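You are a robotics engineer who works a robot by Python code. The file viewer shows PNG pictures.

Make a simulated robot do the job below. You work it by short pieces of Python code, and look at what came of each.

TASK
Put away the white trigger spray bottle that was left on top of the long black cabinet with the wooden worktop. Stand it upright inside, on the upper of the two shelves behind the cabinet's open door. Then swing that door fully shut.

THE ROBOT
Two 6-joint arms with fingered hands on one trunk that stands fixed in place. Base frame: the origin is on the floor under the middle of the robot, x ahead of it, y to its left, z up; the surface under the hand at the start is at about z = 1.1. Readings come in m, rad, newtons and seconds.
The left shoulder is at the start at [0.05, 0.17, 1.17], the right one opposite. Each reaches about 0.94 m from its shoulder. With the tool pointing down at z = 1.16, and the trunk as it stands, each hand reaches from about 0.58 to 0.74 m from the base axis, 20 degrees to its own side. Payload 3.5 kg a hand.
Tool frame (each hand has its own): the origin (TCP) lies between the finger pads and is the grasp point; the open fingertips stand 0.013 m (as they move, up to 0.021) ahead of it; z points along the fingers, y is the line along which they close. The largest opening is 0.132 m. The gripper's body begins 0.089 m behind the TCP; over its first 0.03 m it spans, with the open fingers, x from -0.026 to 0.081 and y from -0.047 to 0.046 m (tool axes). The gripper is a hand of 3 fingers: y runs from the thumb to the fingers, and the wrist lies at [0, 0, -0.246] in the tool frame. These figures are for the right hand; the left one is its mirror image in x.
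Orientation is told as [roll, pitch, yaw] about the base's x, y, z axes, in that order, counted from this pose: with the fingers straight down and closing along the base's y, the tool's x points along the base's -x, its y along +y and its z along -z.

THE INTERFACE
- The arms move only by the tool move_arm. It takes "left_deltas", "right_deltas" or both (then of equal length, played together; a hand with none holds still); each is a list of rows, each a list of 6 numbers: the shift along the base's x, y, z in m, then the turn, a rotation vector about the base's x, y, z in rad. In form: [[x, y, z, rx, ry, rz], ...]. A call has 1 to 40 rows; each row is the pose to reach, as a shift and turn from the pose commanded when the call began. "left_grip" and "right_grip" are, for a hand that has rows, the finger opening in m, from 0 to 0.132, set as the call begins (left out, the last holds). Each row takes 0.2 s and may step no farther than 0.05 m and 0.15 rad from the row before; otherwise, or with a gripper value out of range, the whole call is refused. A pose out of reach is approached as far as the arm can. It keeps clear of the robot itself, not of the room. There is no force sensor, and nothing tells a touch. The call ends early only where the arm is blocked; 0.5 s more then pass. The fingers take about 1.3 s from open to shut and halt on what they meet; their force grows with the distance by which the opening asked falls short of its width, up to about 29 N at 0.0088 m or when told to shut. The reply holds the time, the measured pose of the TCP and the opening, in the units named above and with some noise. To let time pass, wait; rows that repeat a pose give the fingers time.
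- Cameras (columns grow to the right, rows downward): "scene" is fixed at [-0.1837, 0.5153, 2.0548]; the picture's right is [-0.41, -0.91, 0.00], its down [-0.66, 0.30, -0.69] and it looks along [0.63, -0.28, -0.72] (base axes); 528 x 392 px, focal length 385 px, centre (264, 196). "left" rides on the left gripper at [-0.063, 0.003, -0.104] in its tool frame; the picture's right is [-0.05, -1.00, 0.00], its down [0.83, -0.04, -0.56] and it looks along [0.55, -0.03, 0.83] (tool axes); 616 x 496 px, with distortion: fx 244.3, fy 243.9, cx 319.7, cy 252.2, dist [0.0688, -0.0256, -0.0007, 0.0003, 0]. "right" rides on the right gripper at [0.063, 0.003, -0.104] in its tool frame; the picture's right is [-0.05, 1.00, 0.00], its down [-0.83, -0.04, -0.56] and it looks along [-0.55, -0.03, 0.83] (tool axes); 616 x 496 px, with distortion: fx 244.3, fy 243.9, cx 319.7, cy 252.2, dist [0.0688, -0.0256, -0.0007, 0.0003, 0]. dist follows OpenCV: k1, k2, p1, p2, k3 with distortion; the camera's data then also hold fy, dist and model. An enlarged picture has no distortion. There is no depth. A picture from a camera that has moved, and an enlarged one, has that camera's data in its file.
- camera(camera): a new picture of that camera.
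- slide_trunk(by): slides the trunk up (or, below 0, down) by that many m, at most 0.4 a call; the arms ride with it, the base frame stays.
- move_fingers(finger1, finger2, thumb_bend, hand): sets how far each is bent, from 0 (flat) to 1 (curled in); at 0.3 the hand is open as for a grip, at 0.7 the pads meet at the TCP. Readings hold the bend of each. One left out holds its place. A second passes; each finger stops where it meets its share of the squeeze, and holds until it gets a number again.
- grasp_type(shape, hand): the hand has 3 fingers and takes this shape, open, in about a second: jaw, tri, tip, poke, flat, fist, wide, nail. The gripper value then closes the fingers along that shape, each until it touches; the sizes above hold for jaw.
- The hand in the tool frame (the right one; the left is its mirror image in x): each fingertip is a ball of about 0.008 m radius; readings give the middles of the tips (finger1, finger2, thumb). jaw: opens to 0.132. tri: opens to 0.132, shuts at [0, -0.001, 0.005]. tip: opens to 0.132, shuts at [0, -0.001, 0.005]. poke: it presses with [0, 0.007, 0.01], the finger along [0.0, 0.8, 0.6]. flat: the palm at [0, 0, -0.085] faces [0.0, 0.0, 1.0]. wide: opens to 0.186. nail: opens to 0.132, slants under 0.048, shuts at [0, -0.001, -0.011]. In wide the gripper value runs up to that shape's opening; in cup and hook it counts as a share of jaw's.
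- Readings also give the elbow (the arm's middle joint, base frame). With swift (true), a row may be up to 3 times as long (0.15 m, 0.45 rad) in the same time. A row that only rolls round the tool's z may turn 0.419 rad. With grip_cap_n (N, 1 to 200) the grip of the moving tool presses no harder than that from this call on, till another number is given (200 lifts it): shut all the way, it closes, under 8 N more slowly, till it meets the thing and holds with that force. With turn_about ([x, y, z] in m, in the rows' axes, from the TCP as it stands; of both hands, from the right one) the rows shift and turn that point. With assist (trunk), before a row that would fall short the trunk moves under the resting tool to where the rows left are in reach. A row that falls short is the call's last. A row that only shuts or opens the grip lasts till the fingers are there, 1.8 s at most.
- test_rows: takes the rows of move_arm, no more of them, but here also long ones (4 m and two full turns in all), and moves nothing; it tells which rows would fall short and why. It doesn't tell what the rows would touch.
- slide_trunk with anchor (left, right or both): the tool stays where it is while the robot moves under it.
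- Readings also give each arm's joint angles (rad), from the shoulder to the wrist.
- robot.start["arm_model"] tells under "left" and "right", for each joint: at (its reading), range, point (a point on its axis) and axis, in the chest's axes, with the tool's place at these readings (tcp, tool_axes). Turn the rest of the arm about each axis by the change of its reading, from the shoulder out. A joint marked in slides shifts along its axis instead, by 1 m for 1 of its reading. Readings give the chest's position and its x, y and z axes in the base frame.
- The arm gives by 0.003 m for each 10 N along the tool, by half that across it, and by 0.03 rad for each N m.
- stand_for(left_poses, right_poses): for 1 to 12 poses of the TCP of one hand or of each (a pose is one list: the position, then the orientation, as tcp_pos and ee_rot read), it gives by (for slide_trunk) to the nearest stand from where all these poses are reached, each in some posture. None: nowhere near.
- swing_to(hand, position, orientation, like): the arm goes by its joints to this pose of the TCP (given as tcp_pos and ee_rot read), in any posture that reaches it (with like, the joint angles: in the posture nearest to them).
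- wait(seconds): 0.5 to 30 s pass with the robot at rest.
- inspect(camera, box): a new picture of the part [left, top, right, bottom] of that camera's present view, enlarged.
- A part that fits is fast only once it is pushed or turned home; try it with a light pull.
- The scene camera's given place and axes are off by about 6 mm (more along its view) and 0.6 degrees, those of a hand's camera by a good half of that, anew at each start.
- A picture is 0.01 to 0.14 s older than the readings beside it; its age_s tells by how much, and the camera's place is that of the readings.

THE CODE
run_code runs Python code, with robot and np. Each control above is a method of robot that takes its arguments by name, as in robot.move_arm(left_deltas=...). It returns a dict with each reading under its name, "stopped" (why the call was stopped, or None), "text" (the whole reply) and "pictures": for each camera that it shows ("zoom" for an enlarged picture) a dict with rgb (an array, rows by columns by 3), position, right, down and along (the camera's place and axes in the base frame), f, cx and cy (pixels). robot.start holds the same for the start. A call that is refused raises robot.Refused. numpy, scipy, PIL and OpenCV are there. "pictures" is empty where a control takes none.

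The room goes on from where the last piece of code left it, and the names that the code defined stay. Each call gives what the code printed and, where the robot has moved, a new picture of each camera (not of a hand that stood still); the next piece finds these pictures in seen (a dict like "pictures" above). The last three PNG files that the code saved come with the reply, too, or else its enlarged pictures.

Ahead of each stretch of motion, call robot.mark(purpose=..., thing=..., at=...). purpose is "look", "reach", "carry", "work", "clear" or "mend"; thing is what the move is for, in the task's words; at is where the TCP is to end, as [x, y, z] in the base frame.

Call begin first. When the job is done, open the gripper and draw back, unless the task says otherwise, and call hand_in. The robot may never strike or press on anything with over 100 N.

Request:
begin()

```text
The code runs in /workdir/runs/start0.
t: 0.0
left_tcp_pos: [0.6826, 0.1691, 1.2162]
left_ee_rot: [0.0, -0.002, 0.001]
left_opening: 0.1318
left_shape: jaw
left_bend: [0.3, 0.3, 0.3]
left_fingertips: [[-0.0121, 0.0737, 0.0048], [0.0124, 0.0743, 0.0052], [-0.0005, -0.0748, 0.0041]]
left_joint angles: [0.0, 2.007, 0.0, 0.276, 0.0, -2.005, 1.571]
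left_elbow: [0.5885, 0.1735, 1.4237]
right_tcp_pos: [0.6819, -0.169, 1.2168]
right_ee_rot: [0.0, -0.002, 0.001]
right_opening: 0.1318
right_shape: jaw
right_bend: [0.3, 0.3, 0.3]
right_fingertips: [[0.0114, 0.0743, 0.005], [-0.0114, 0.0738, 0.0045], [0.0003, -0.0746, 0.0035]]
right_joint angles: [0.0, 2.011, 0.0, 0.276, 0.0, -2.005, -1.571]
right_elbow: [0.5895, -0.1693, 1.4231]
trunk travel left (down, up): [-0.655, 0.055]
chest position: [0.0021, 0.0001, 1.1701]
chest axes: [[1.0, 0.0, -0.0012], [0.0, 1.0, 0.0], [0.0012, 0.0, 1.0]]
at 0 s; pictures: scene, right, left
```

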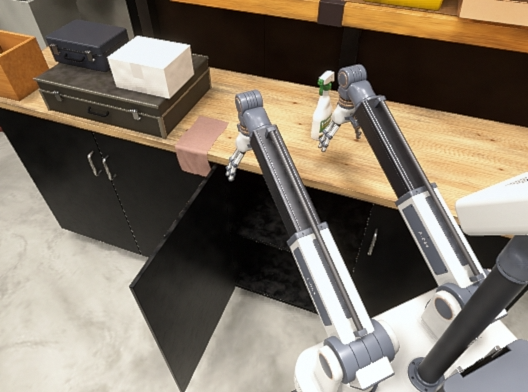

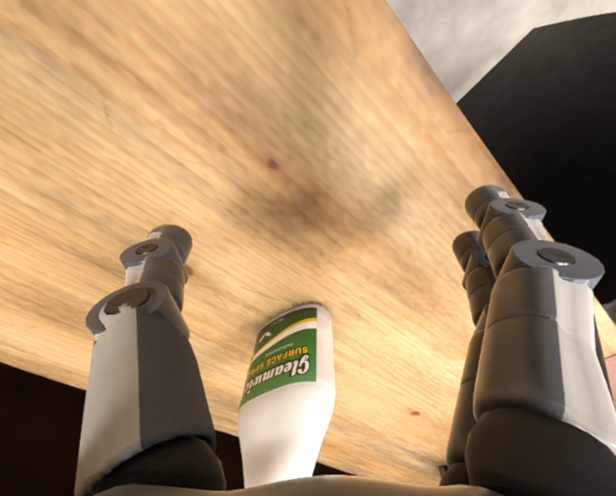

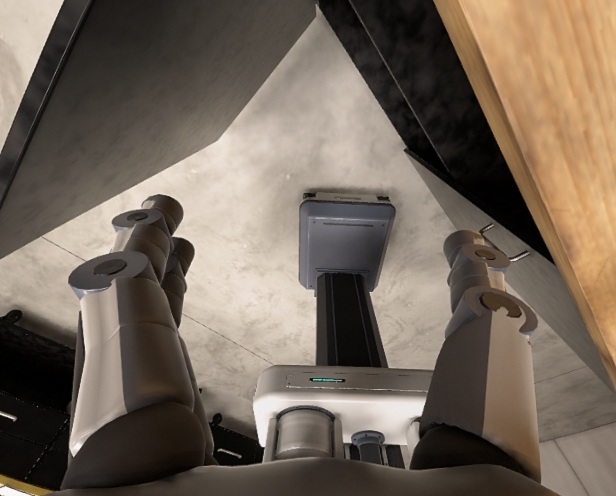

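```python
import numpy as np, json
from PIL import Image
S=robot.start
print(S.keys())
for k,p in S['pictures'].items():
    print(k,{a:b for a,b in p.items() if a!='rgb'})
    Image.fromarray(p['rgb']).save(f'start_{k}.png')
print(S['arm_model'])
z1=robot.inspect(camera='scene',box=[280,50,380,150])
z2=robot.inspect(camera='scene',box=[110,130,410,392])
z3=robot.inspect(camera='scene',box=[0,0,528,392])
for i,z in enumerate([z1,z2,z3]):
    p=z['pictures']['zoom']; print({a:b for a,b in p.items() if a!='rgb'},p['rgb'].shape)
    Image.fromarray(p['rgb']).save(f'z{i}.png')
```

```text
dict_keys(['stopped', 'text', 't', 'left_tcp_pos', 'left_ee_rot', 'left_opening', 'left_shape', 'left_bend', 'left_fingertips', 'left_joint angles', 'left_elbow', 'right_tcp_pos', 'right_ee_rot', 'right_opening', 'right_shape', 'right_bend', 'right_fingertips', 'right_joint angles', 'right_elbow', 'trunk travel left (down, up)', 'chest position', 'chest axes', 'pictures', 'arm_model'])
scene {'position': array([-0.1837,  0.5153,  2.0548]), 'right': array([-0.411 , -0.9116,  0.    ]), 'down': array([-0.6602,  0.2976, -0.6896]), 'along': array([ 0.6287, -0.2834, -0.7242]), 'f': 384.6, 'cx': 264.0, 'cy': 196.0, 'age_s': 0.088}
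right {'position': array([ 0.6182, -0.1677,  1.3213]), 'right': array([0.0512, 0.9987, 0.002 ]), 'down': array([ 0.8283, -0.0436,  0.5587]), 'along': array([ 0.558 , -0.0269, -0.8294]), 'f': 244.3, 'cx': 319.7, 'cy': 252.2, 'fy': 243.9, 'dist': array([ 0.0688, -0.0256, -0.0007,  0.0003,  0.    ]), 'model': 'radial', 'age_s': 0.054}
left {'position': array([0.7461, 0.1729, 1.3209]), 'right': array([ 5.080e-02, -9.987e-01,  6.000e-04]), 'down': array([-0.832 , -0.0419,  0.5531]), 'along': array([-0.5524, -0.0285, -0.8332]), 'f': 244.3, 'cx': 319.7, 'cy': 252.2, 'fy': 243.9, 'dist': array([ 0.0688, -0.0256, -0.0007,  0.0003,  0.    ]), 'model': 'radial', 'age_s': 0.042}
{'left': {'at': [0.0, 2.008, 0.0, 0.27576, 0.0, -2.00486, 1.57097], 'range': [[-1.8675, 1.8675], [0.66323, 2.40855], [0.0, 0.0], [0.0, 0.27925], [-2.86234, 2.86234], [-2.00713, 2.00713], [-3.00197, 3.00197]], 'point': [[0.0487, 0.17, -0.1292], [0.0486, 0.17, 0.0008], [0.3202, 0.17, 0.1282], [0.588, 0.17, 0.2537], [0.588, 0.17, 0.2537], [0.6786, 0.17, 0.2962], [0.6788, 0.17, 0.2312]], 'axis': [[-0.0012, 0.0, 1.0], [0.0, -1.0, 0.0], [0.0, 0.0, 0.0], [0.9054, 0.0, 0.4245], [-0.9054, 0.0, -0.4245], [0.0, -1.0, 0.0], [-0.0043, 0.0, 1.0]], 'slides': [False, False, False, True, False, False, False], 'tcp': [0.6796, 0.17, 0.0498], 'tool_axes': [[-1.0, -0.0001, -0.0043], [-0.0001, 1.0, 0.0], [0.0043, 0.0, -1.0]]}, 'right': {'at': [0.00035, 2.00992, 0.0, 0.27576, 0.0007, -2.00556, -1.57097], 'range': [[-1.8675, 1.8675], [0.66323, 2.40855], [0.0, 0.0], [0.0, 0.27925], [-2.86234, 2.86234], [-2.00713, 2.00713], [-3.00197, 3.00197]], 'point': [[0.0487, -0.17, -0.1292], [0.0486, -0.17, 0.0008], [0.3199, -0.1701, 0.1287], [0.5875, -0.1702, 0.2548], [0.5875, -0.1702, 0.2548], [0.678, -0.1703, 0.2974], [0.6783, -0.1702, 0.2324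]], 'axis': [[0.0012, 0.0, -1.0], [-0.0004, -1.0, 0.0], [0.0, 0.0, 0.0], [0.9046, -0.0004, 0.4263], [0.9046, -0.0004, 0.4263], [-0.0001, -1.0, -0.0006], [0.0057, 0.0006, -1.0]], 'slides': [False, False, False, True, False, False, False], 'tcp': [0.6794, -0.1701, 0.0511], 'tool_axes': [[-1.0, 0.0, -0.0057], [-0.0001, 1.0, 0.0006], [0.0057, 0.0006, -1.0]]}}
{'position': array([-0.1837,  0.5153,  2.0548]), 'right': array([-0.411 , -0.9116,  0.    ]), 'down': array([-0.6602,  0.2976, -0.6896]), 'along': array([ 0.6287, -0.2834, -0.7242]), 'f': 1507.7, 'cx': 5.3, 'cy': 572.3, 'age_s': 0.088} (392, 528, 3)
{'position': array([-0.1837,  0.5153,  2.0548]), 'right': array([-0.411 , -0.9116,  0.    ]), 'down': array([-0.6602,  0.2976, -0.6896]), 'along': array([ 0.6287, -0.2834, -0.7242]), 'f': 575.5, 'cx': 270.0, 'cy': 98.7, 'age_s': 0.088} (392, 528, 3)
{'position': array([-0.1837,  0.5153,  2.0548]), 'right': array([-0.411 , -0.9116,  0.    ]), 'down': array([-0.6602,  0.2976, -0.6896]), 'along': array([ 0.6287, -0.2834, -0.7242]), 'f': 384.6, 'cx': 264.0, 'cy': 196.0, 'age_s': 0.088} (392, 528, 3)
at 0 s; pictures: z0.png, z1.png, z2.png
```

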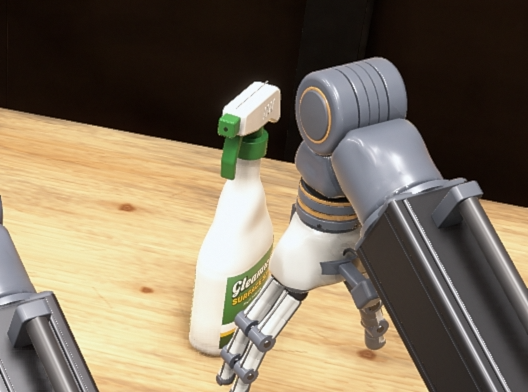

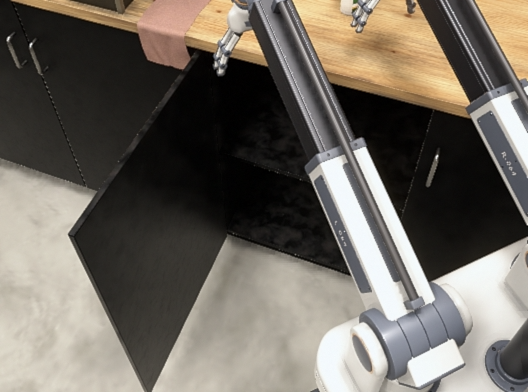

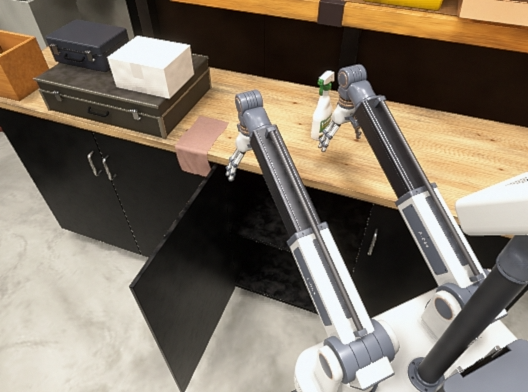

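```python
import cv2
def ray(p,u,v):
    if 'dist' in p and p.get('dist') is not None:
        K=np.array([[p['f'],0,p['cx']],[0,p.get('fy',p['f']),p['cy']],[0,0,1]])
        x,y=cv2.undistortPointsIter(np.array([[[u,v]]],float),K,np.array(p['dist']),None,None,(3,100,1e-9))[0,0]
    else:
        x=(u-p['cx'])/p['f']; y=(v-p['cy'])/p['f']
    d=np.array(p['along'])+x*np.array(p['right'])+y*np.array(p['down'])
    return np.array(p['position']),d/np.linalg.norm(d)
def onz(p,u,v,z):
    o,d=ray(p,u,v); return o+d*(z-o[2])/d[2]
def onplane(p,u,v,P,n):
    o,d=ray(p,u,v); return o+d*((np.array(P)-o)@n)/(d@n)
def proj(p,X):
    X=np.array(X,float)-p['position']
    c=np.array([X@p['right'],X@p['down'],X@p['along']])
    if 'dist' in p and p.get('dist') is not None:
        K=np.array([[p['f'],0,p['cx']],[0,p.get('fy',p['f']),p['cy']],[0,0,1]])
        return cv2.projectPoints(c.reshape(1,3),np.zeros(3),np.zeros(3),K,np.array(p['dist']))[0].ravel()
    return np.array([p['cx']+p['f']*c[0]/c[2],p['cy']+p['f']*c[1]/c[2]])
def tri(*obs):
    A=np.zeros((3,3));b=np.zeros(3);R=[]
    for p,u,v in obs:
        o,d=ray(p,u,v);M=np.eye(3)-np.outer(d,d);A+=M;b+=M@o;R.append((o,M))
    X=np.linalg.solve(A,b)
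    return X,[round(float(np.linalg.norm(M@(X-o))),4) for o,M in R]
def bright(rgb,g=0.45,s=2):
    im=(255*(rgb/255.)**g).astype(np.uint8)
    return Image.fromarray(im).resize((int(im.shape[1]*s),int(im.shape[0]*s)),Image.BICUBIC)
def zoom(cam,box,name=None,g=0.45,s=2):
    p=robot.inspect(camera=cam,box=box)['pictures']['zoom']
    if name: bright(p['rgb'],g,s).save(name)
    return p
za=zoom('scene',[200,150,400,330],'a.png')
zb=zoom('scene',[110,130,290,392],'b.png')
zc=zoom('left',[0,0,616,496],'c.png',0.5,1.7)
for p in (za,zb,zc): print({a:b for a,b in p.items() if a!='rgb'},p['rgb'].shape)
```

```text
{'position': array([-0.1837,  0.5153,  2.0548]), 'right': array([-0.411 , -0.9116,  0.    ]), 'down': array([-0.6602,  0.2976, -0.6896]), 'along': array([ 0.6287, -0.2834, -0.7242]), 'f': 837.6, 'cx': 185.6, 'cy': 100.2, 'age_s': 0.088} (392, 528, 3)
{'position': array([-0.1837,  0.5153,  2.0548]), 'right': array([-0.411 , -0.9116,  0.    ]), 'down': array([-0.6602,  0.2976, -0.6896]), 'along': array([ 0.6287, -0.2834, -0.7242]), 'f': 575.5, 'cx': 359.8, 'cy': 98.7, 'age_s': 0.088} (392, 528, 3)
{'position': array([0.7461, 0.1729, 1.3209]), 'right': array([ 5.080e-02, -9.987e-01,  6.000e-04]), 'down': array([-0.832 , -0.0419,  0.5531]), 'along': array([-0.5524, -0.0285, -0.8332]), 'f': 244.0, 'cx': 323.7, 'cy': 254.3, 'age_s': 0.042} (500, 616, 3)
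at 0 s; pictures: a.png, b.png, c.png
```

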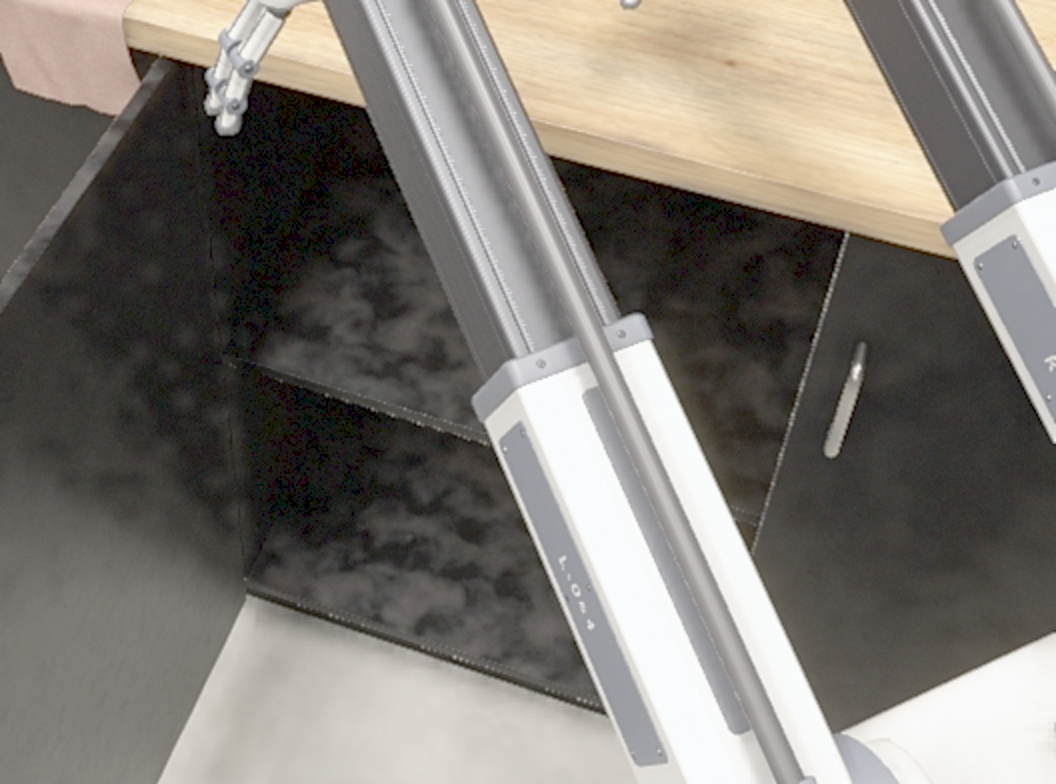

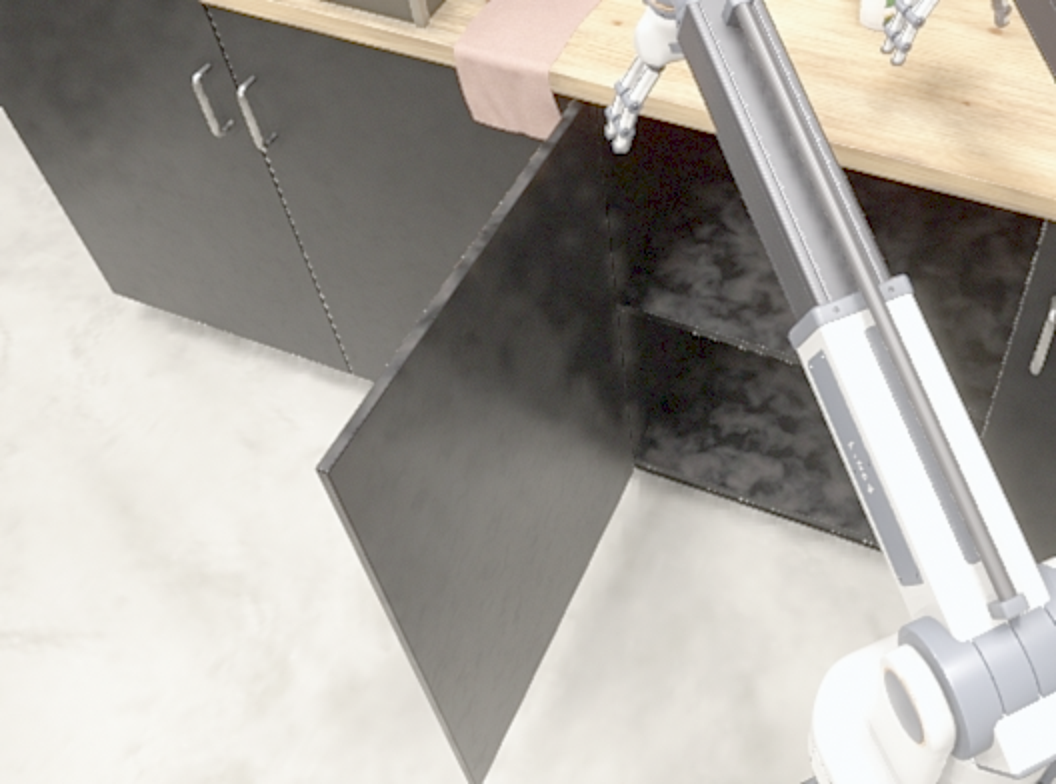

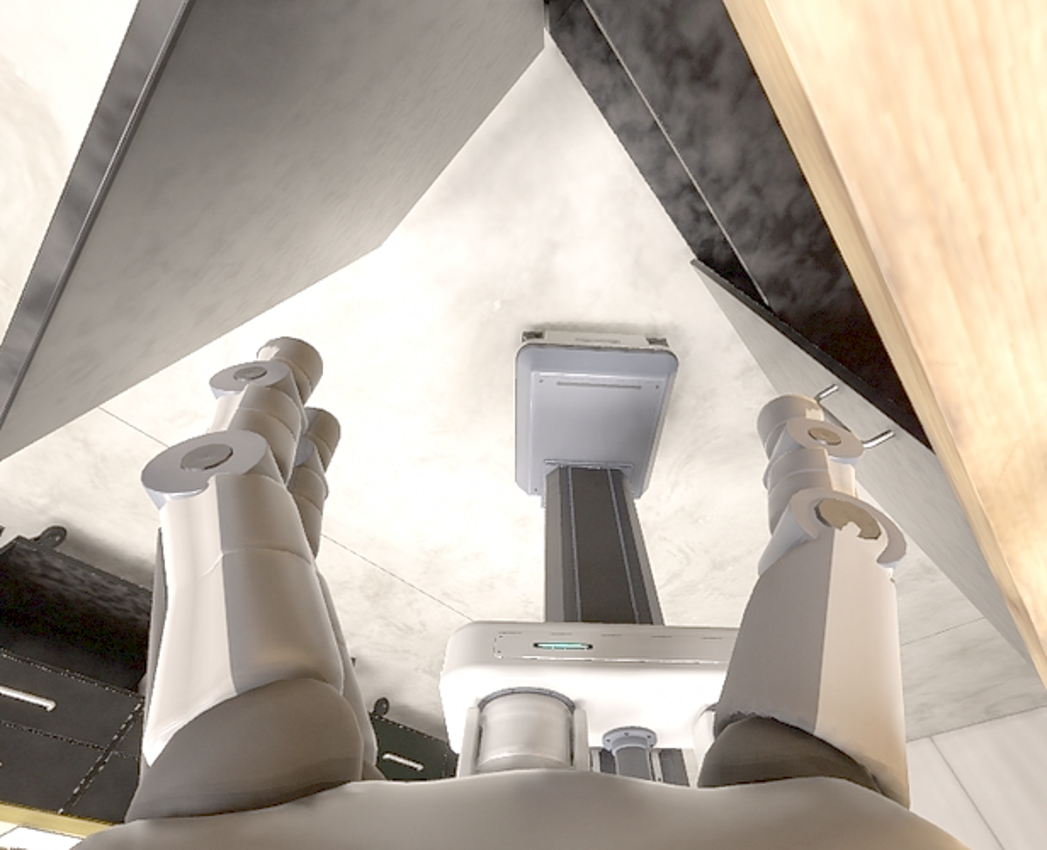

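```python
sc=S['pictures']['scene'];L0=S['pictures']['left'];R0=S['pictures']['right']
print('door bottom hinge',tri((zb,636/2,468/2),(zc,545/1.7,47/1.7)))
print('handle top attach',tri((za,862/2,345/2),(zc,891/1.7,434/1.7)))
print('door free bottom',tri((zb,478/2,790/2),(zc,381/1.7,246/1.7)))
for z in (1.08,1.1,1.12):
    print(z,'top edge scene',onz(za,130/2,20/2,z).round(3),onz(za,940/2,225/2,z).round(3), onz(sc,0,99,z).round(3))
    print(z,'edge right',onz(R0,386,0,z).round(3),onz(R0,457,103,z).round(3),onz(R0,520,195,z).round(3))
    print(z,'edge left',onz(zc,765/1.7,0,z).round(3),onz(zc,1046/1.7,620/1.7,z).round(3))
zd=zoom('left',[280,0,560,280],'a.png',0.5,2)
ze=zoom('right',[200,280,400,496],'b.png',1,1.7)
zf=zoom('scene',[295,60,355,145],'c.png',1,2)
for p in (zd,ze,zf): print({a:b for a,b in p.items() if a!='rgb'},p['rgb'].shape)
```

```text
door bottom hinge (array([0.94875018, 0.18959925, 0.06501954]), [0.0054, 0.0054])
handle top attach (array([ 0.48343753, -0.2606073 ,  0.8965073 ]), [0.0003, 0.0003])
door free bottom (array([0.51178973, 0.63216581, 0.06090338]), [0.0045, 0.0045])
1.08 top edge scene [0.955 0.239 1.08 ] [ 0.453 -0.266  1.08 ] [1.725 0.989 1.08 ]
1.08 edge right [ 0.575 -0.12   1.08 ] [ 0.638 -0.055  1.08 ] [0.722 0.028 1.08 ]
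1.08 edge left [0.804 0.087 1.08 ] [ 0.387 -0.341  1.08 ]
1.1 top edge scene [0.931 0.245 1.1  ] [ 0.44 -0.25  1.1 ] [1.686 0.979 1.1  ]
1.1 edge right [ 0.579 -0.124  1.1  ] [ 0.637 -0.064  1.1  ] [0.714 0.012 1.1  ]
1.1 edge left [0.8   0.094 1.1  ] [ 0.417 -0.298  1.1  ]
1.12 top edge scene [0.908 0.25  1.12 ] [ 0.427 -0.234  1.12 ] [1.646 0.969 1.12 ]
1.12 edge right [ 0.582 -0.128  1.12 ] [ 0.635 -0.074  1.12 ] [ 0.705 -0.005  1.12 ]
1.12 edge left [0.795 0.101 1.12 ] [ 0.447 -0.255  1.12 ]
{'position': array([0.7461, 0.1729, 1.3209]), 'right': array([ 5.080e-02, -9.987e-01,  6.000e-04]), 'down': array([-0.832 , -0.0419,  0.5531]), 'along': array([-0.5524, -0.0285, -0.8332]), 'f': 452.6, 'cx': 130.9, 'cy': 448.9, 'age_s': 0.042} (500, 616, 3)
{'position': array([ 0.6182, -0.1677,  1.3213]), 'right': array([0.0512, 0.9987, 0.002 ]), 'down': array([ 0.8283, -0.0436,  0.5587]), 'along': array([ 0.558 , -0.0269, -0.8294]), 'f': 589.5, 'cx': 354.2, 'cy': -66.4, 'age_s': 0.054} (500, 616, 3)
{'position': array([-0.1837,  0.5153,  2.0548]), 'right': array([-0.411 , -0.9116,  0.    ]), 'down': array([-0.6602,  0.2976, -0.6896]), 'along': array([ 0.6287, -0.2834, -0.7242]), 'f': 1773.8, 'cx': -17.3, 'cy': 627.2, 'age_s': 0.088} (392, 528, 3)
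at 0 s; pictures: a.png, b.png, c.png
```

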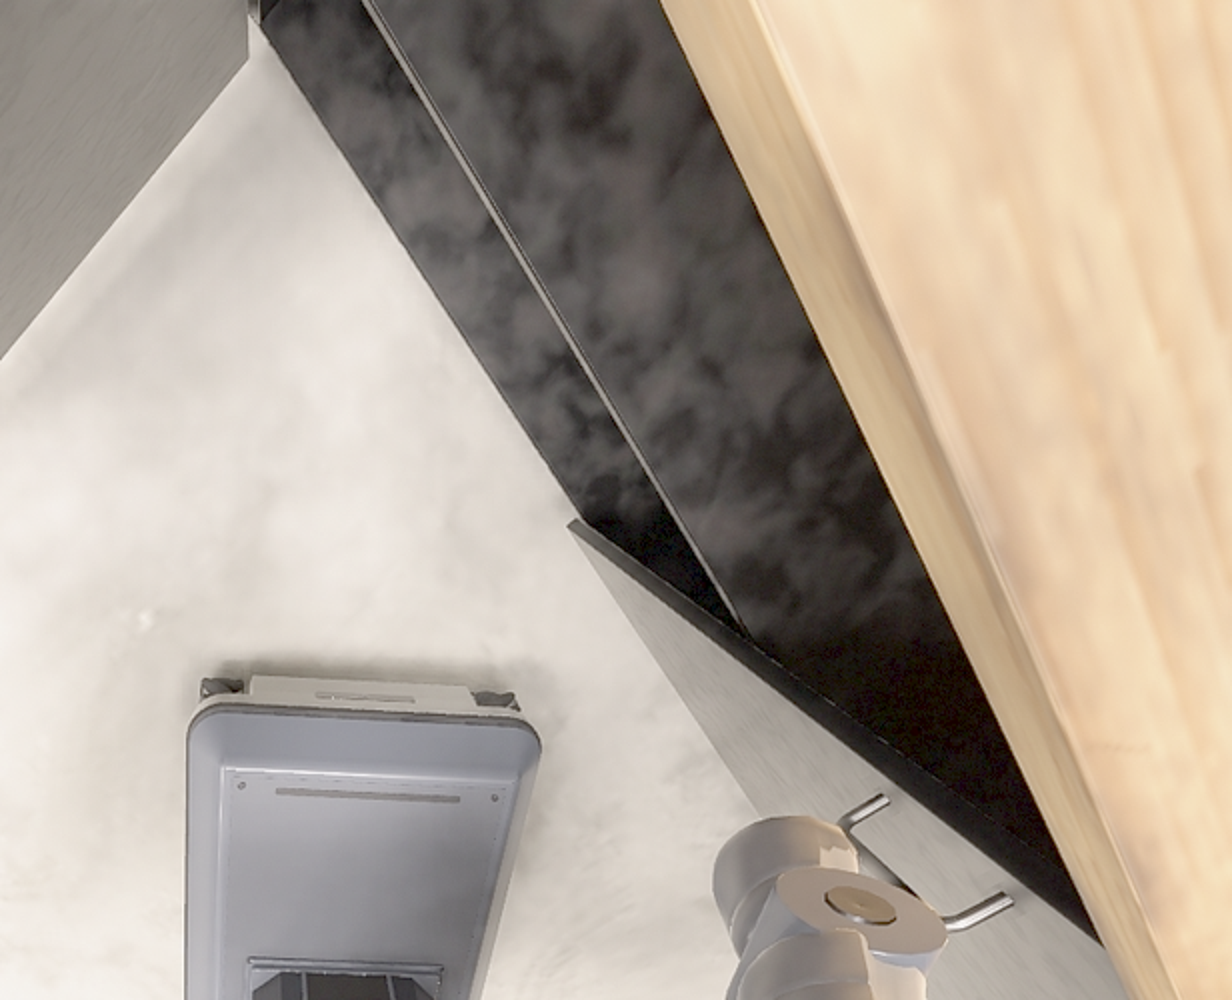

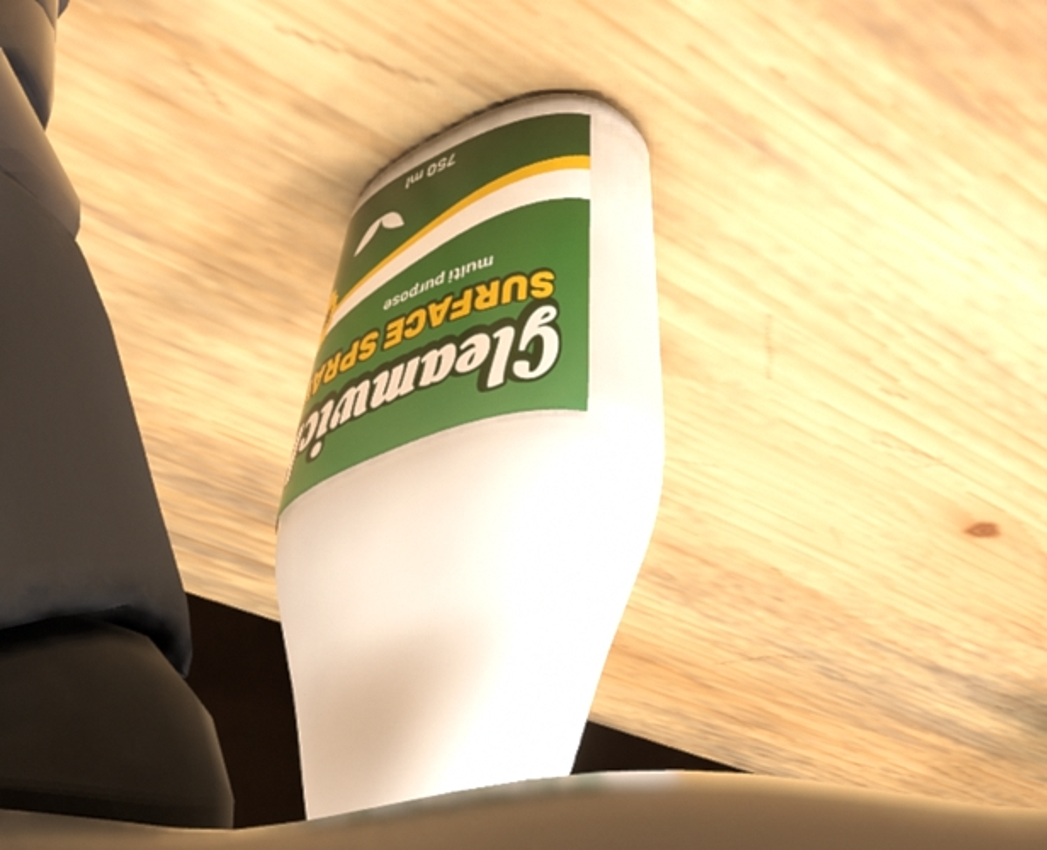

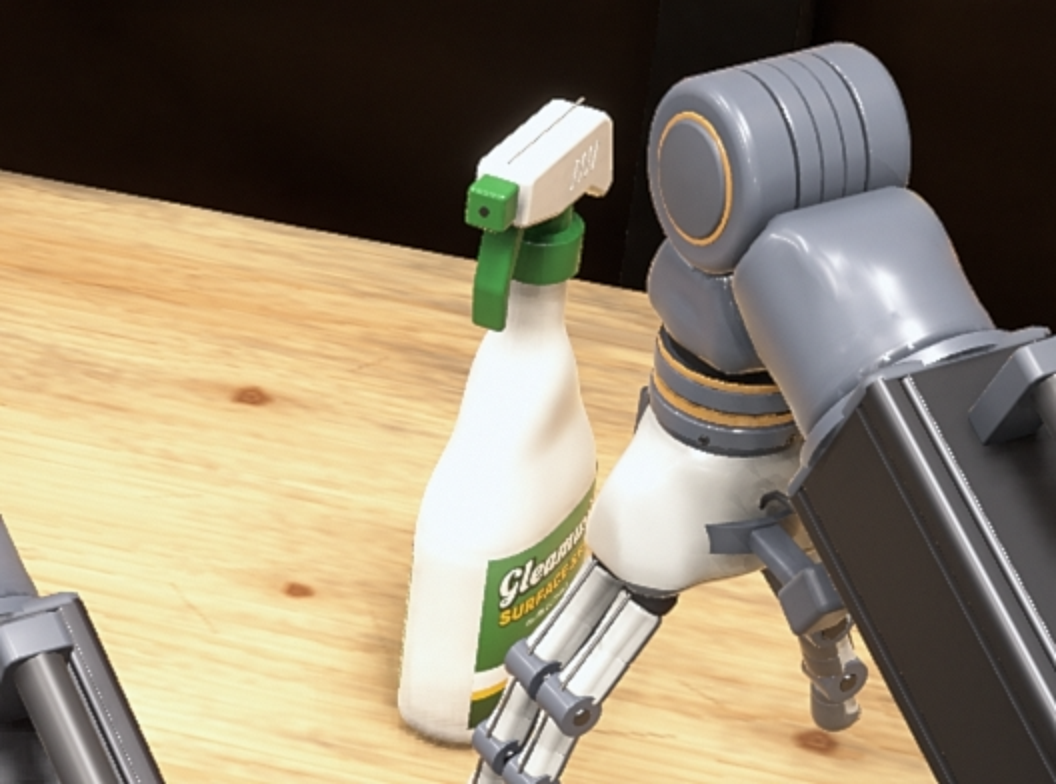

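```python
np.set_printoptions(precision=4,suppress=True)
print('label TL',tri((zf,487/2,562/2),(ze,587/1.7,410/1.7)))
print('label BL',tri((zf,468/2,727/2),(ze,590/1.7,114/1.7)))
print('yellow',tri((zf,472/2,696/2),(ze,590/1.7,161/1.7)))
print('knot',tri((zf,297/2,590/2),(ze,983/1.7,530/1.7)))
print('knot2',tri((zf,816/2,741/2),(R0,272,163)),tri((zf,816/2,741/2),(R0,187,270)))
def lineplane(p,a,b):
    o,d1=ray(p,*a);_,d2=ray(p,*b);n=np.cross(d1,d2);n/=np.linalg.norm(n);return o,n
def line2(p1,a1,b1,p2,a2,b2):
    o2,n2=lineplane(p2,a2,b2);o1,n1=lineplane(p1,a1,b1)
    return [onplane(p1,*a1,o2,n2),onplane(p1,*b1,o2,n2),onplane(p2,*a2,o1,n1),onplane(p2,*b2,o1,n1)]
print('shelf top edge',line2(za,(240/2,356/2),(488/2,431/2),zd,(372/2,0),(748/2,630/2)))
print('bottom edge',line2(za,(248/2,579/2),(603/2,703/2),zd,(262/2,25/2),(582/2,517/2)))
print('worktop lower edge',line2(za,(130/2,47/2),(950/2,258/2),zd,(660/2,0),(1125/2,1000/2)))
print('worktop upper edge',line2(za,(130/2,20/2),(940/2,225/2),zd,(762/2,0),(1175/2,990/2)))
print('neighbour door bottom corner z=.06',onz(zd,568/2,525/2,0.06))
```

```text
label TL (array([ 0.8351, -0.1802,  1.1985]), [0.0046, 0.0046])
label BL (array([ 0.84  , -0.1825,  1.1075]), [0.0033, 0.0033])
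yellow (array([ 0.839 , -0.182 ,  1.1256]), [0.0038, 0.0038])
knot (array([ 0.8424, -0.0959,  1.214 ]), [0.0122, 0.0122])
knot2 (array([ 0.6326, -0.1875,  1.2444]), [0.0062, 0.0062]) (array([ 0.8147, -0.3548,  1.0584]), [0.0003, 0.0003])
shelf top edge [array([0.9529, 0.1658, 0.5605]), array([ 0.7421, -0.0411,  0.5654]), array([0.8994, 0.1133, 0.5617]), array([ 0.536 , -0.2433,  0.5703])]
bottom edge [array([0.9702, 0.1778, 0.0626]), array([ 0.6166, -0.1705,  0.061 ]), array([0.9761, 0.1837, 0.0626]), array([ 0.528 , -0.2577,  0.0607])]
worktop lower edge [array([0.9621, 0.2406, 1.0426]), array([ 0.4349, -0.2688,  1.0577]), array([0.8046, 0.0884, 1.0471]), array([ 0.5395, -0.1677,  1.0547])]
worktop upper edge [array([0.9655, 0.2364, 1.0707]), array([ 0.4472, -0.2592,  1.0885]), array([0.7993, 0.0775, 1.0764]), array([ 0.5676, -0.1441,  1.0844])]
neighbour door bottom corner z=.06 [ 0.5172 -0.242   0.06  ]
at 0 s; pictures: none, as the robot has not moved
```

```python
print('knot',tri((zf,248/2,395/2),(ze,983/1.7,530/1.7)))
for z in (1.1985,):
    print('label top',np.array([onz(ze,u/1.7,v/1.7,z) for u,v in [(587,410),(540,409),(500,414),(450,428),(400,447),(350,470),(310,492),(283,513)]]))
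print('label bot',np.array([onz(ze,u/1.7,v/1.7,1.1075) for u,v in [(590,114),(550,113),(500,125),(450,148),(400,176),(360,205)]]))
print('base',np.array([onz(ze,u/1.7,v/1.7,1.097) for u,v in [(650,150),(635,120),(600,97),(550,92),(500,106),(450,130),(400,160),(362,190)]]))
print('base scene',np.array([onz(zf,u/2,v/2,1.097) for u,v in [(399,705),(410,728),(440,742),(470,743)]]))
for z in (1.35,1.37,1.39):
    a=onz(zf,508/2,163/2,z);b=onz(zf,578/2,103/2,z);print(z,a,b,np.degrees(np.arctan2(*(b-a)[[1,0]])))
for z in (1.04,1.05,1.06):
    print('door top',z,onz(zb,318/2,469/2,z),onz(zb,329/2,473/2,z),onz(zb,572/2,102/2,z),onz(zb,581/2,106/2,z))
print('door top inner edge',line2(zb,(329/2,473/2),(581/2,106/2),zc,(181/1.7,0),(0,425/1.7)))
print('door top outer edge',line2(zb,(318/2,469/2),(572/2,102/2),zc,(130/1.7,0),(0,347/1.7)))
print('robot base front',onz(zd,205/2,680/2,0.03),onz(zd,515/2,693/2,0.03),onz(zd,205/2,705/2,0.2),onz(zd,520/2,715/2,0.2))
zg=zoom('scene',[115,240,205,330],'a.png',0.6,2)
zh=zoom('scene',[170,130,260,220],'b.png',0.45,2)
zi=zoom('left',[0,0,200,270],'c.png',0.6,2)
```

```text
knot (array([ 0.8987, -0.0964,  1.2279]), [0.0248, 0.0248])
label top [[ 0.8441 -0.1825  1.1985]
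 [ 0.8431 -0.1931  1.1985]
 [ 0.8447 -0.2024  1.1985]
 [ 0.8501 -0.2147  1.1985]
 [ 0.8579 -0.2276  1.1985]
 [ 0.8679 -0.2415  1.1985]
 [ 0.8781 -0.2535  1.1985]
 [ 0.8885 -0.2627  1.1985]]
label bot [[ 0.8448 -0.1826  1.1075]
 [ 0.8437 -0.1947  1.1075]
 [ 0.8481 -0.2103  1.1075]
 [ 0.8575 -0.227   1.1075]
 [ 0.8696 -0.2447  1.1075]
 [ 0.883  -0.2601  1.1075]]
base [[ 0.8737 -0.1646  1.097 ]
 [ 0.8594 -0.1691  1.097 ]
 [ 0.8485 -0.1797  1.097 ]
 [ 0.8454 -0.1952  1.097 ]
 [ 0.8508 -0.2115  1.097 ]
 [ 0.8608 -0.2288  1.097 ]
 [ 0.8741 -0.2472  1.097 ]
 [ 0.8883 -0.2625  1.097 ]]
base scene [[ 0.8723 -0.1687  1.097 ]
 [ 0.8562 -0.1652  1.097 ]
 [ 0.8423 -0.1722  1.097 ]
 [ 0.8364 -0.1837  1.097 ]]
1.35 [ 0.8747 -0.1927  1.35  ] [ 0.9037 -0.2416  1.35  ] -59.36662026146788
1.37 [ 0.8447 -0.1726  1.37  ] [ 0.8728 -0.2202  1.37  ] -59.36662026146833
1.39 [ 0.8146 -0.1525  1.39  ] [ 0.842  -0.1987  1.39  ] -59.36662026146806
door top 1.04 [0.5215 0.6353 1.04  ] [0.5125 0.6262 1.04  ] [0.9362 0.2245 1.04  ] [0.9238 0.2163 1.04  ]
door top 1.05 [0.5145 0.6341 1.05  ] [0.5056 0.6251 1.05  ] [0.9252 0.2273 1.05  ] [0.9129 0.2192 1.05  ]
door top 1.06 [0.5076 0.633  1.06  ] [0.4988 0.624  1.06  ] [0.9141 0.2302 1.06  ] [0.902  0.2222 1.06  ]
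door top inner edge [array([0.3515, 0.6006, 1.2747]), array([0.5954, 0.305 , 1.3409]), array([0.735 , 0.1357, 1.3789]), array([0.8005, 0.0564, 1.3967])]
door top outer edge [array([0.4308, 0.6199, 1.1705]), array([0.7644, 0.2691, 1.1957]), array([0.7694, 0.2638, 1.1961]), array([0.684 , 0.3537, 1.1896])]
robot base front [0.2713 0.232  0.03  ] [ 0.2746 -0.2291  0.03  ] [0.3001 0.2237 0.2   ] [ 0.3072 -0.1889  0.2   ]
at 0 s; pictures: a.png, b.png, c.png
```

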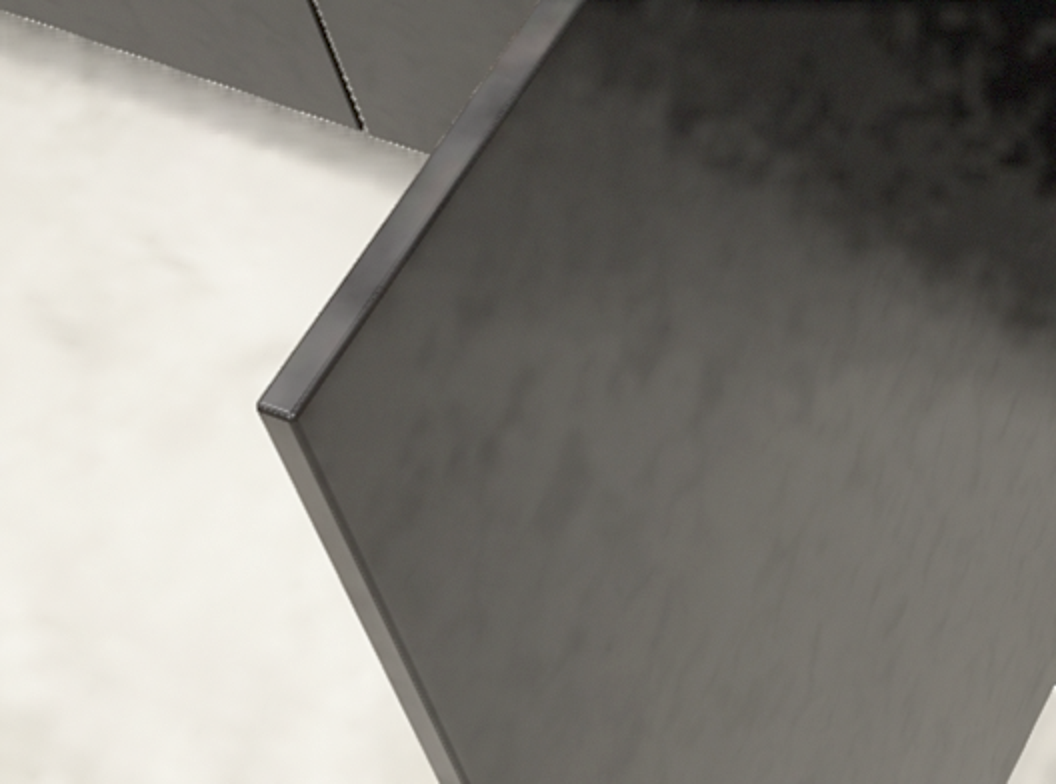

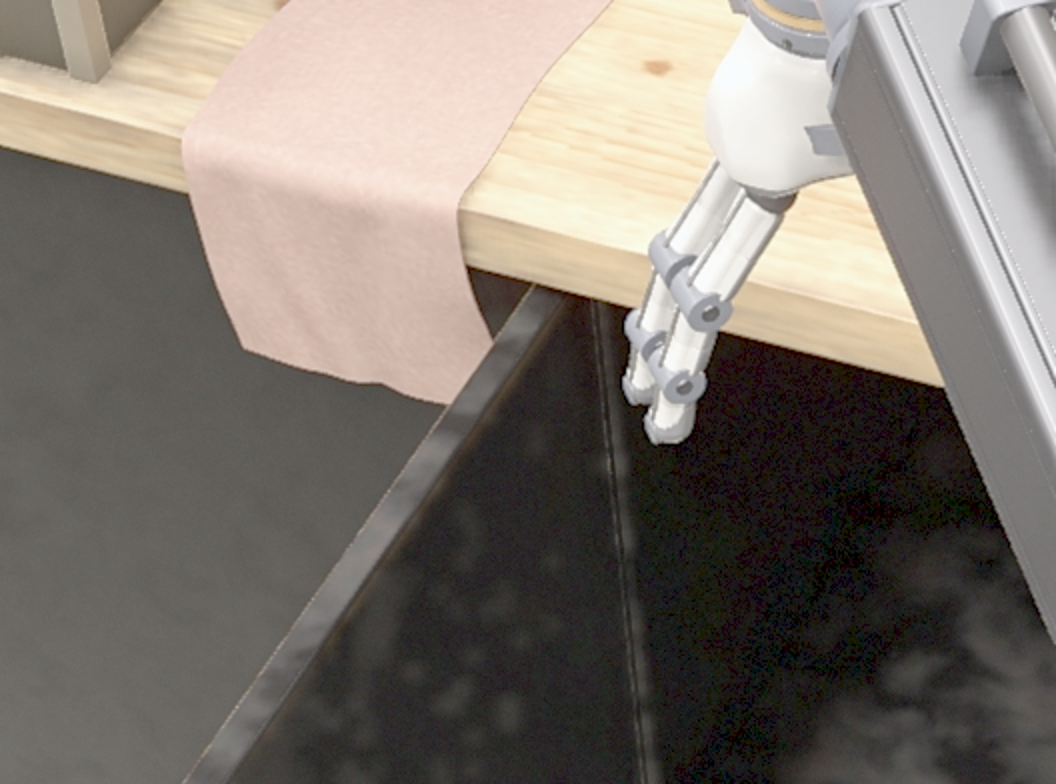

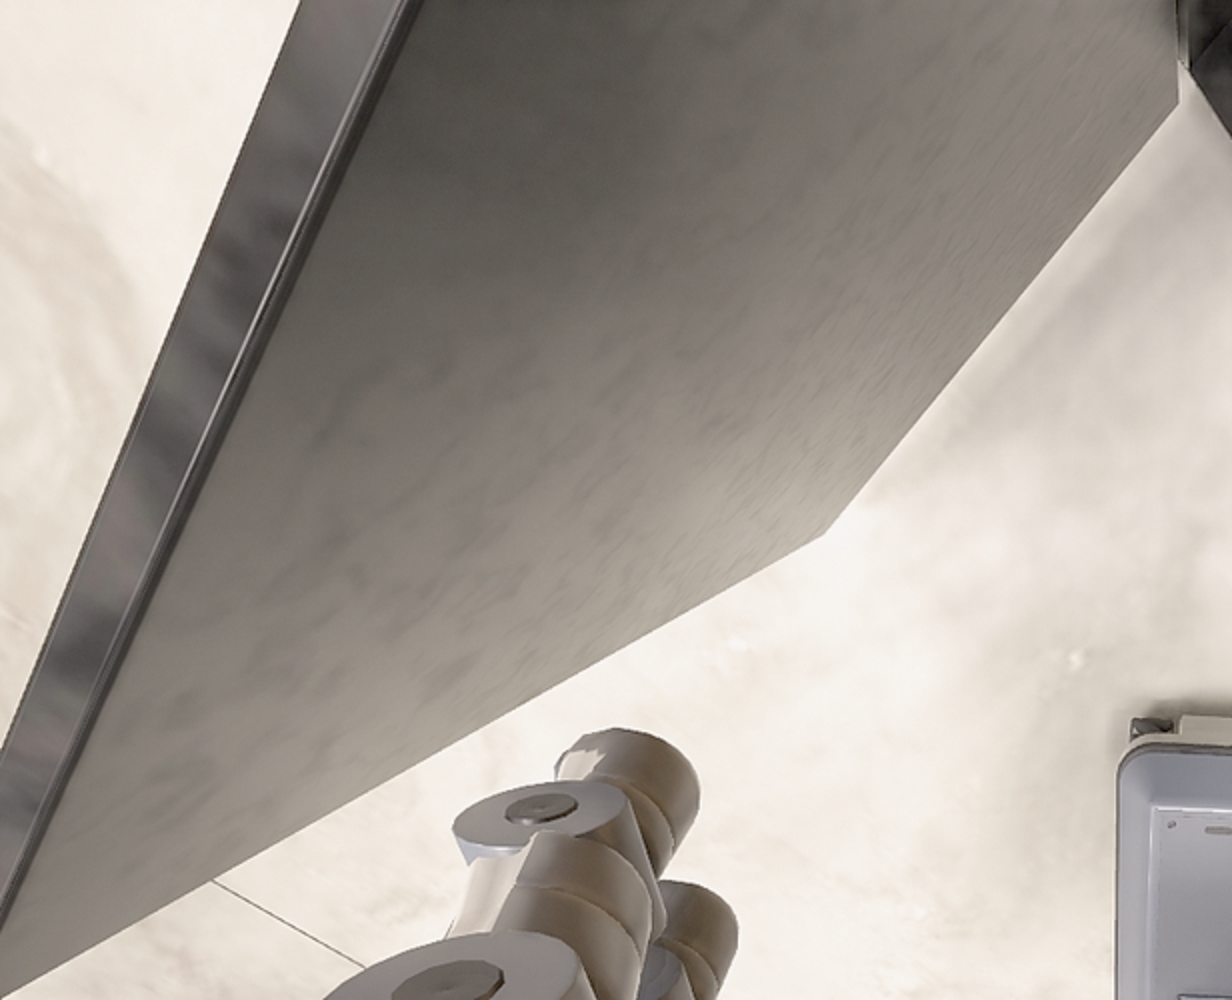

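```python
from scipy.optimize import least_squares
from scipy.spatial.transform import Rotation as Rot, Slerp
pts=np.array([onz(ze,u/1.7,v/1.7,1.097)[:2] for u,v in [(650,150),(635,120),(600,97),(550,92),(500,106),(450,130),(400,160),(362,190)]])
def sect(q,t):
    cx,cy,yaw,a,b,e=q
    x=a*np.sign(np.cos(t))*abs(np.cos(t))**(2/e);y=b*np.sign(np.sin(t))*abs(np.sin(t))**(2/e)
    return np.c_[cx+x*np.cos(yaw)-y*np.sin(yaw),cy+x*np.sin(yaw)+y*np.cos(yaw)]
T=np.linspace(0,2*np.pi,1440)
sil=[(ze,655/1.7,250/1.7,1),(ze,662/1.7,400/1.7,1),(ze,338/1.7,260/1.7,-1),(ze,279/1.7,520/1.7,-1)]
sil2=[(zf,400/2,680/2,-1),(zf,413/2,560/2,-1),(zf,597/2,470/2,1)]
def res(q):
    P=sect(q[:6],T);r=[np.min(np.linalg.norm(P-p,axis=1)) for p in pts]
    for grp,off in((sil,0),(sil2,1)):
      for p,u,v,s in grp:
        o,d=ray(p,u,v);n=np.array([d[1],-d[0]]);n/=np.linalg.norm(n)
        if n@p['right'][:2]<0:n=-n
        h=(P-o[:2])@n; r.append((h.max() if s>0 else h.min())+off*q[6])
    r.append((q[2]-np.radians(-59.4))*0.02); r.append(q[6]*0.05)
    return np.array(r)
f=least_squares(res,[0.884,-0.213,-1.0,0.055,0.03,2.5,0]);print(f.x,np.degrees(f.x[2]),f.fun)
# kinematics
RD=np.diag([-1.,1,-1])
def Rrpy(rpy): return Rot.from_euler('xyz',rpy).as_matrix()@RD
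def rpy(R): return Rot.from_matrix(R@RD).as_euler('xyz')
def Rtool(yaw,pitch,roll=0):  # heading, pitch below horizontal (deg); pitch 90 = straight down
    return (Rot.from_euler('z',yaw,degrees=True)*Rot.from_euler('y',pitch-90,degrees=True)).as_matrix()@RD@Rot.from_euler('z',roll,degrees=True).as_matrix()
AM=S['arm_model']
def fk(side,q,chest=np.array([0.0021,0,1.17])):
    m=AM[side];p=np.array(m['tcp']);R=np.array(m['tool_axes']).T
    for i in reversed(range(7)):
        d=q[i]-m['at'][i];ax=np.array(m['axis'][i]);pt=np.array(m['point'][i])
        if m['slides'][i]: p=p+ax*d
        else:
            Q=Rot.from_rotvec(ax*d).as_matrix();p=pt+Q@(p-pt);R=Q@R
    return p+chest,R
def ik(side,p,R,q0,chest=np.array([0.0021,0,1.17])):
    idx=[0,1,3,4,5,6]
    def r(x):
        q=np.zeros(7);q[idx]=x;pp,RR=fk(side,q,chest)
        return np.r_[pp-p,0.2*Rot.from_matrix(RR@R.T).as_rotvec()]
    x=least_squares(r,np.array(q0)[idx]).x;q=np.zeros(7);q[idx]=x;return q
print(fk('right',S['right_joint angles']),Rrpy(S['right_ee_rot']))
for yw in (-40,-45,-50):
  for pt in (15,20,25):
    print(yw,pt,ik('right',np.array([f.x[0],f.x[1],1.187]),Rtool(yw,pt),[0,1.7,0,0.25,-1,-1,-0.5]))
```

```text
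[ 0.8876 -0.2168 -0.9908  0.0557  0.0287  2.669   0.0044] -56.76894845219883 [ 0.0008  0.0003  0.0009  0.0003  0.0004  0.0002  0.0003  0.0004 -0.0005
 -0.0002  0.0009 -0.0006 -0.0005 -0.0004  0.0009  0.0009  0.0002]
(array([ 0.6818, -0.17  ,  1.2219]), array([[-1.    , -0.0002,  0.0073],
       [-0.0001,  1.    , -0.    ],
       [-0.0073, -0.    , -1.    ]])) [[-1.    -0.001  0.002]
 [-0.001  1.     0.   ]
 [-0.002  0.    -1.   ]]
-40 15 [-0.1609  1.6894  0.      0.248  -1.144  -0.933  -0.3605]
-40 20 [-0.1536  1.7188  0.      0.2549 -1.0239 -0.975  -0.4534]
-40 25 [-0.1444  1.7464  0.      0.2635 -0.9132 -1.0246 -0.536 ]
-45 15 [-0.1798  1.6866  0.      0.2643 -1.1862 -1.0288 -0.3073]
-45 20 [-0.172   1.7154  0.      0.2706 -1.0733 -1.0639 -0.3888]
-45 25 [-0.1623  1.7426  0.      0.2785 -0.967  -1.106  -0.4627]
-50 15 [-0.1957  1.6836  0.      0.2818 -1.2194 -1.1233 -0.2623]
-50 20 [-0.1876  1.7119  0.      0.2875 -1.113  -1.1527 -0.333 ]
-50 25 [-0.1774  1.7386  0.      0.2946 -1.0109 -1.1882 -0.3983]
at 0 s; pictures: none, as the robot has not moved
```

```python
from scipy.interpolate import PchipInterpolator, CubicSpline
U=np.array([np.cos(np.radians(44.4)),np.sin(np.radians(44.4)),0]);N=np.array([U[1],-U[0],0]);Z=np.array([0,0,1.])
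cmd={s:(np.array(S[s+'_tcp_pos']),Rrpy(S[s+'_ee_rot'])) for s in('left','right')}
def ease(n,a=0.25,b=0.3):
    t=(np.arange(n)+0.5)/n;v=np.minimum(1,np.minimum(t/a+0.15,(1-t)/b+0.1));s=np.cumsum(v);return s/s[-1]
def path(side,keys,n,a=0.25,b=0.3,start=None,wrot=0.3):
    p0,R0_=start or cmd[side]
    P=np.array([p0]+[k[0] for k in keys]);RV=np.array([np.zeros(3)]+[Rot.from_matrix(k[1]@R0_.T).as_rotvec() for k in keys])
    d=np.r_[0,np.cumsum(np.maximum(np.linalg.norm(np.diff(P,axis=0),axis=1),wrot*np.linalg.norm(np.diff(RV,axis=0),axis=1)))]
    f=PchipInterpolator(d,np.c_[P,RV]);tt=np.linspace(0,d[-1],1000);X=f(tt)
    s=np.r_[0,np.cumsum(np.maximum(np.linalg.norm(np.diff(X[:,:3],axis=0),axis=1),wrot*np.linalg.norm(np.diff(X[:,3:],axis=0),axis=1)))]
    X=f(np.interp(ease(n,a,b)*s[-1],s,tt))
    return [(x[:3],Rot.from_rotvec(x[3:]).as_matrix()@R0_) for x in X]
def rows(side,poses):
    p0,R0_=cmd[side]
    return [[float(v) for v in np.r_[p-p0,Rot.from_matrix(R@R0_.T).as_rotvec()]] for p,R in poses]
def steps(side,poses,start=None):
    pp=[start or cmd[side]]+poses
    return max(np.linalg.norm(a[0]-b[0]) for a,b in zip(pp,pp[1:])),max(Rot.from_matrix(a[1]@b[1].T).magnitude() for a,b in zip(pp,pp[1:]))
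def go(left=None,right=None,**kw):
    if left: kw['left_deltas']=rows('left',left)
    if right: kw['right_deltas']=rows('right',right)
    r=robot.move_arm(**kw)
    if left: cmd['left']=left[-1]
    if right: cmd['right']=right[-1]
    print(r['text'])
    for s in('left','right'):
        print(s,'err',np.array(r[s+'_tcp_pos'])-cmd[s][0],Rot.from_matrix(Rrpy(r[s+'_ee_rot'])@cmd[s][1].T).as_rotvec())
    return r
def chk(side,poses,q0,every=1):
    q=q0;out=[]
    for p,R in poses:
        q=ik(side,p,R,q);out.append(np.r_[p,q[[0,1,3,4,5,6]]])
    print(np.array(out)[::every].round(3));return q
B=np.array([0.886,-0.215,1.185]);A=np.array([np.cos(np.radians(-46)),np.sin(np.radians(-46)),0])
pre=B-0.12*A+0.03*Z
pr=path('right',[(pre,Rtool(-46,32))],16)
Lw=np.array([0.580,0.635,1.125])
pl=path('left',[(np.array([0.665,0.41,1.19]),Rtool(21,85)),(Lw,Rtool(42,80))],16,a=0.15)
print(steps('right',pr),steps('left',pl))
q=chk('right',pr,S['right_joint angles'],3);ql=chk('left',pl,S['left_joint angles'],3)
print(robot.test_rows(left_deltas=rows('left',pl),right_deltas=rows('right',pr))['text'])
Pl=np.array([0.770,-0.196,0.653])
g=(B,Rtool(-46,20))
pc=path('right',[(B+0.035*Z-0.01*A,Rtool(-46,20)),(np.array([0.66,0.0,1.225]),Rtool(-40,20)),(np.array([0.60,0.05,1.14]),Rtool(-35,20)),(np.array([0.59,0.03,0.80]),Rtool(-30,20)),(np.array([0.63,-0.04,0.70]),Rtool(-30,20)),(Pl+0.03*Z,Rtool(-30,20)),(Pl,Rtool(-30,20))],40,start=g)
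chk('right',pc,q,3)
print(robot.test_rows(left_deltas=rows('left',pl[1::2]+[pl[-1]]*21),right_deltas=rows('right',pr[1::2]+[g]+pc[1::2]))['text'])
```

```text
(np.float64(0.010070528123262501), 0.10038278677151623) (np.float64(0.03743750468593367), 0.05895988220738711)
[[ 0.685 -0.168  1.217 -0.007  2.005  0.273 -0.01  -1.984 -1.553]
 [ 0.706 -0.161  1.216 -0.054  2.008  0.254 -0.11  -1.824 -1.406]
 [ 0.735 -0.151  1.216 -0.129  1.989  0.234 -0.286 -1.626 -1.183]
 [ 0.764 -0.142  1.216 -0.21   1.94   0.225 -0.516 -1.462 -0.915]
 [ 0.791 -0.133  1.215 -0.28   1.872  0.232 -0.773 -1.364 -0.62 ]
 [ 0.803 -0.129  1.215 -0.306  1.837  0.24  -0.893 -1.345 -0.483]]
[[ 0.683  0.183  1.216  0.02   2.002  0.274 -0.    -1.997  1.572]
 [ 0.678  0.286  1.207  0.182  1.993  0.268 -0.001 -1.951  1.563]
 [ 0.667  0.397  1.192  0.352  1.967  0.27  -0.    -1.886  1.564]
 [ 0.642  0.503  1.17   0.514  1.928  0.273  0.    -1.808  1.573]
 [ 0.601  0.596  1.14   0.659  1.882  0.27  -0.002 -1.725  1.58 ]
 [ 0.58   0.635  1.125  0.72   1.859  0.27  -0.003 -1.685  1.583]]
every row is in reach
left fingertips at the last pose, as now bent (base frame): [[0.539, 0.699, 1.124], [0.521, 0.684, 1.12], [0.629, 0.581, 1.123]]
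right fingertips at the last pose, as now bent (base frame): [[0.854, -0.077, 1.205], [0.862, -0.086, 1.225], [0.75, -0.184, 1.215]]
[[ 0.885 -0.214  1.192 -0.18   1.723  0.273 -1.08  -1.089 -0.383]
 [ 0.868 -0.197  1.221 -0.209  1.767  0.265 -1.072 -1.135 -0.412]
 [ 0.812 -0.142  1.224 -0.309  1.785  0.222 -1.098 -1.213 -0.388]
 [ 0.734 -0.068  1.225 -0.468  1.805  0.171 -1.135 -1.329 -0.353]
 [ 0.651  0.008  1.223 -0.656  1.82   0.13  -1.174 -1.452 -0.314]
 [ 0.6    0.05   1.138 -0.776  1.672  0.086 -1.2   -1.433 -0.16 ]
 [ 0.594  0.048  1.026 -0.777  1.447  0.071 -1.24  -1.315  0.04 ]
 [ 0.591  0.042  0.914 -0.769  1.222  0.085 -1.314 -1.214  0.254]
 [ 0.59   0.03   0.803 -0.751  1.021  0.123 -1.406 -1.145  0.461]
 [ 0.618 -0.021  0.711 -0.625  0.876  0.168 -1.551 -1.03   0.612]
 [ 0.682 -0.103  0.694 -0.401  0.871  0.191 -1.705 -0.859  0.631]
 [ 0.738 -0.163  0.691 -0.249  0.902  0.219 -1.793 -0.737  0.618]
 [ 0.77  -0.196  0.678 -0.172  0.91   0.246 -1.849 -0.676  0.629]
 [ 0.77  -0.196  0.653 -0.172  0.881  0.262 -1.884 -0.685  0.674]]
every row is in reach
left fingertips at the last pose, as now bent (base frame): [[0.539, 0.699, 1.124], [0.521, 0.684, 1.12], [0.629, 0.581, 1.123]]
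right fingertips at the last pose, as now bent (base frame): [[0.807, -0.133, 0.643], [0.814, -0.137, 0.665], [0.735, -0.264, 0.654]]
at 0 s; pictures: scene
```

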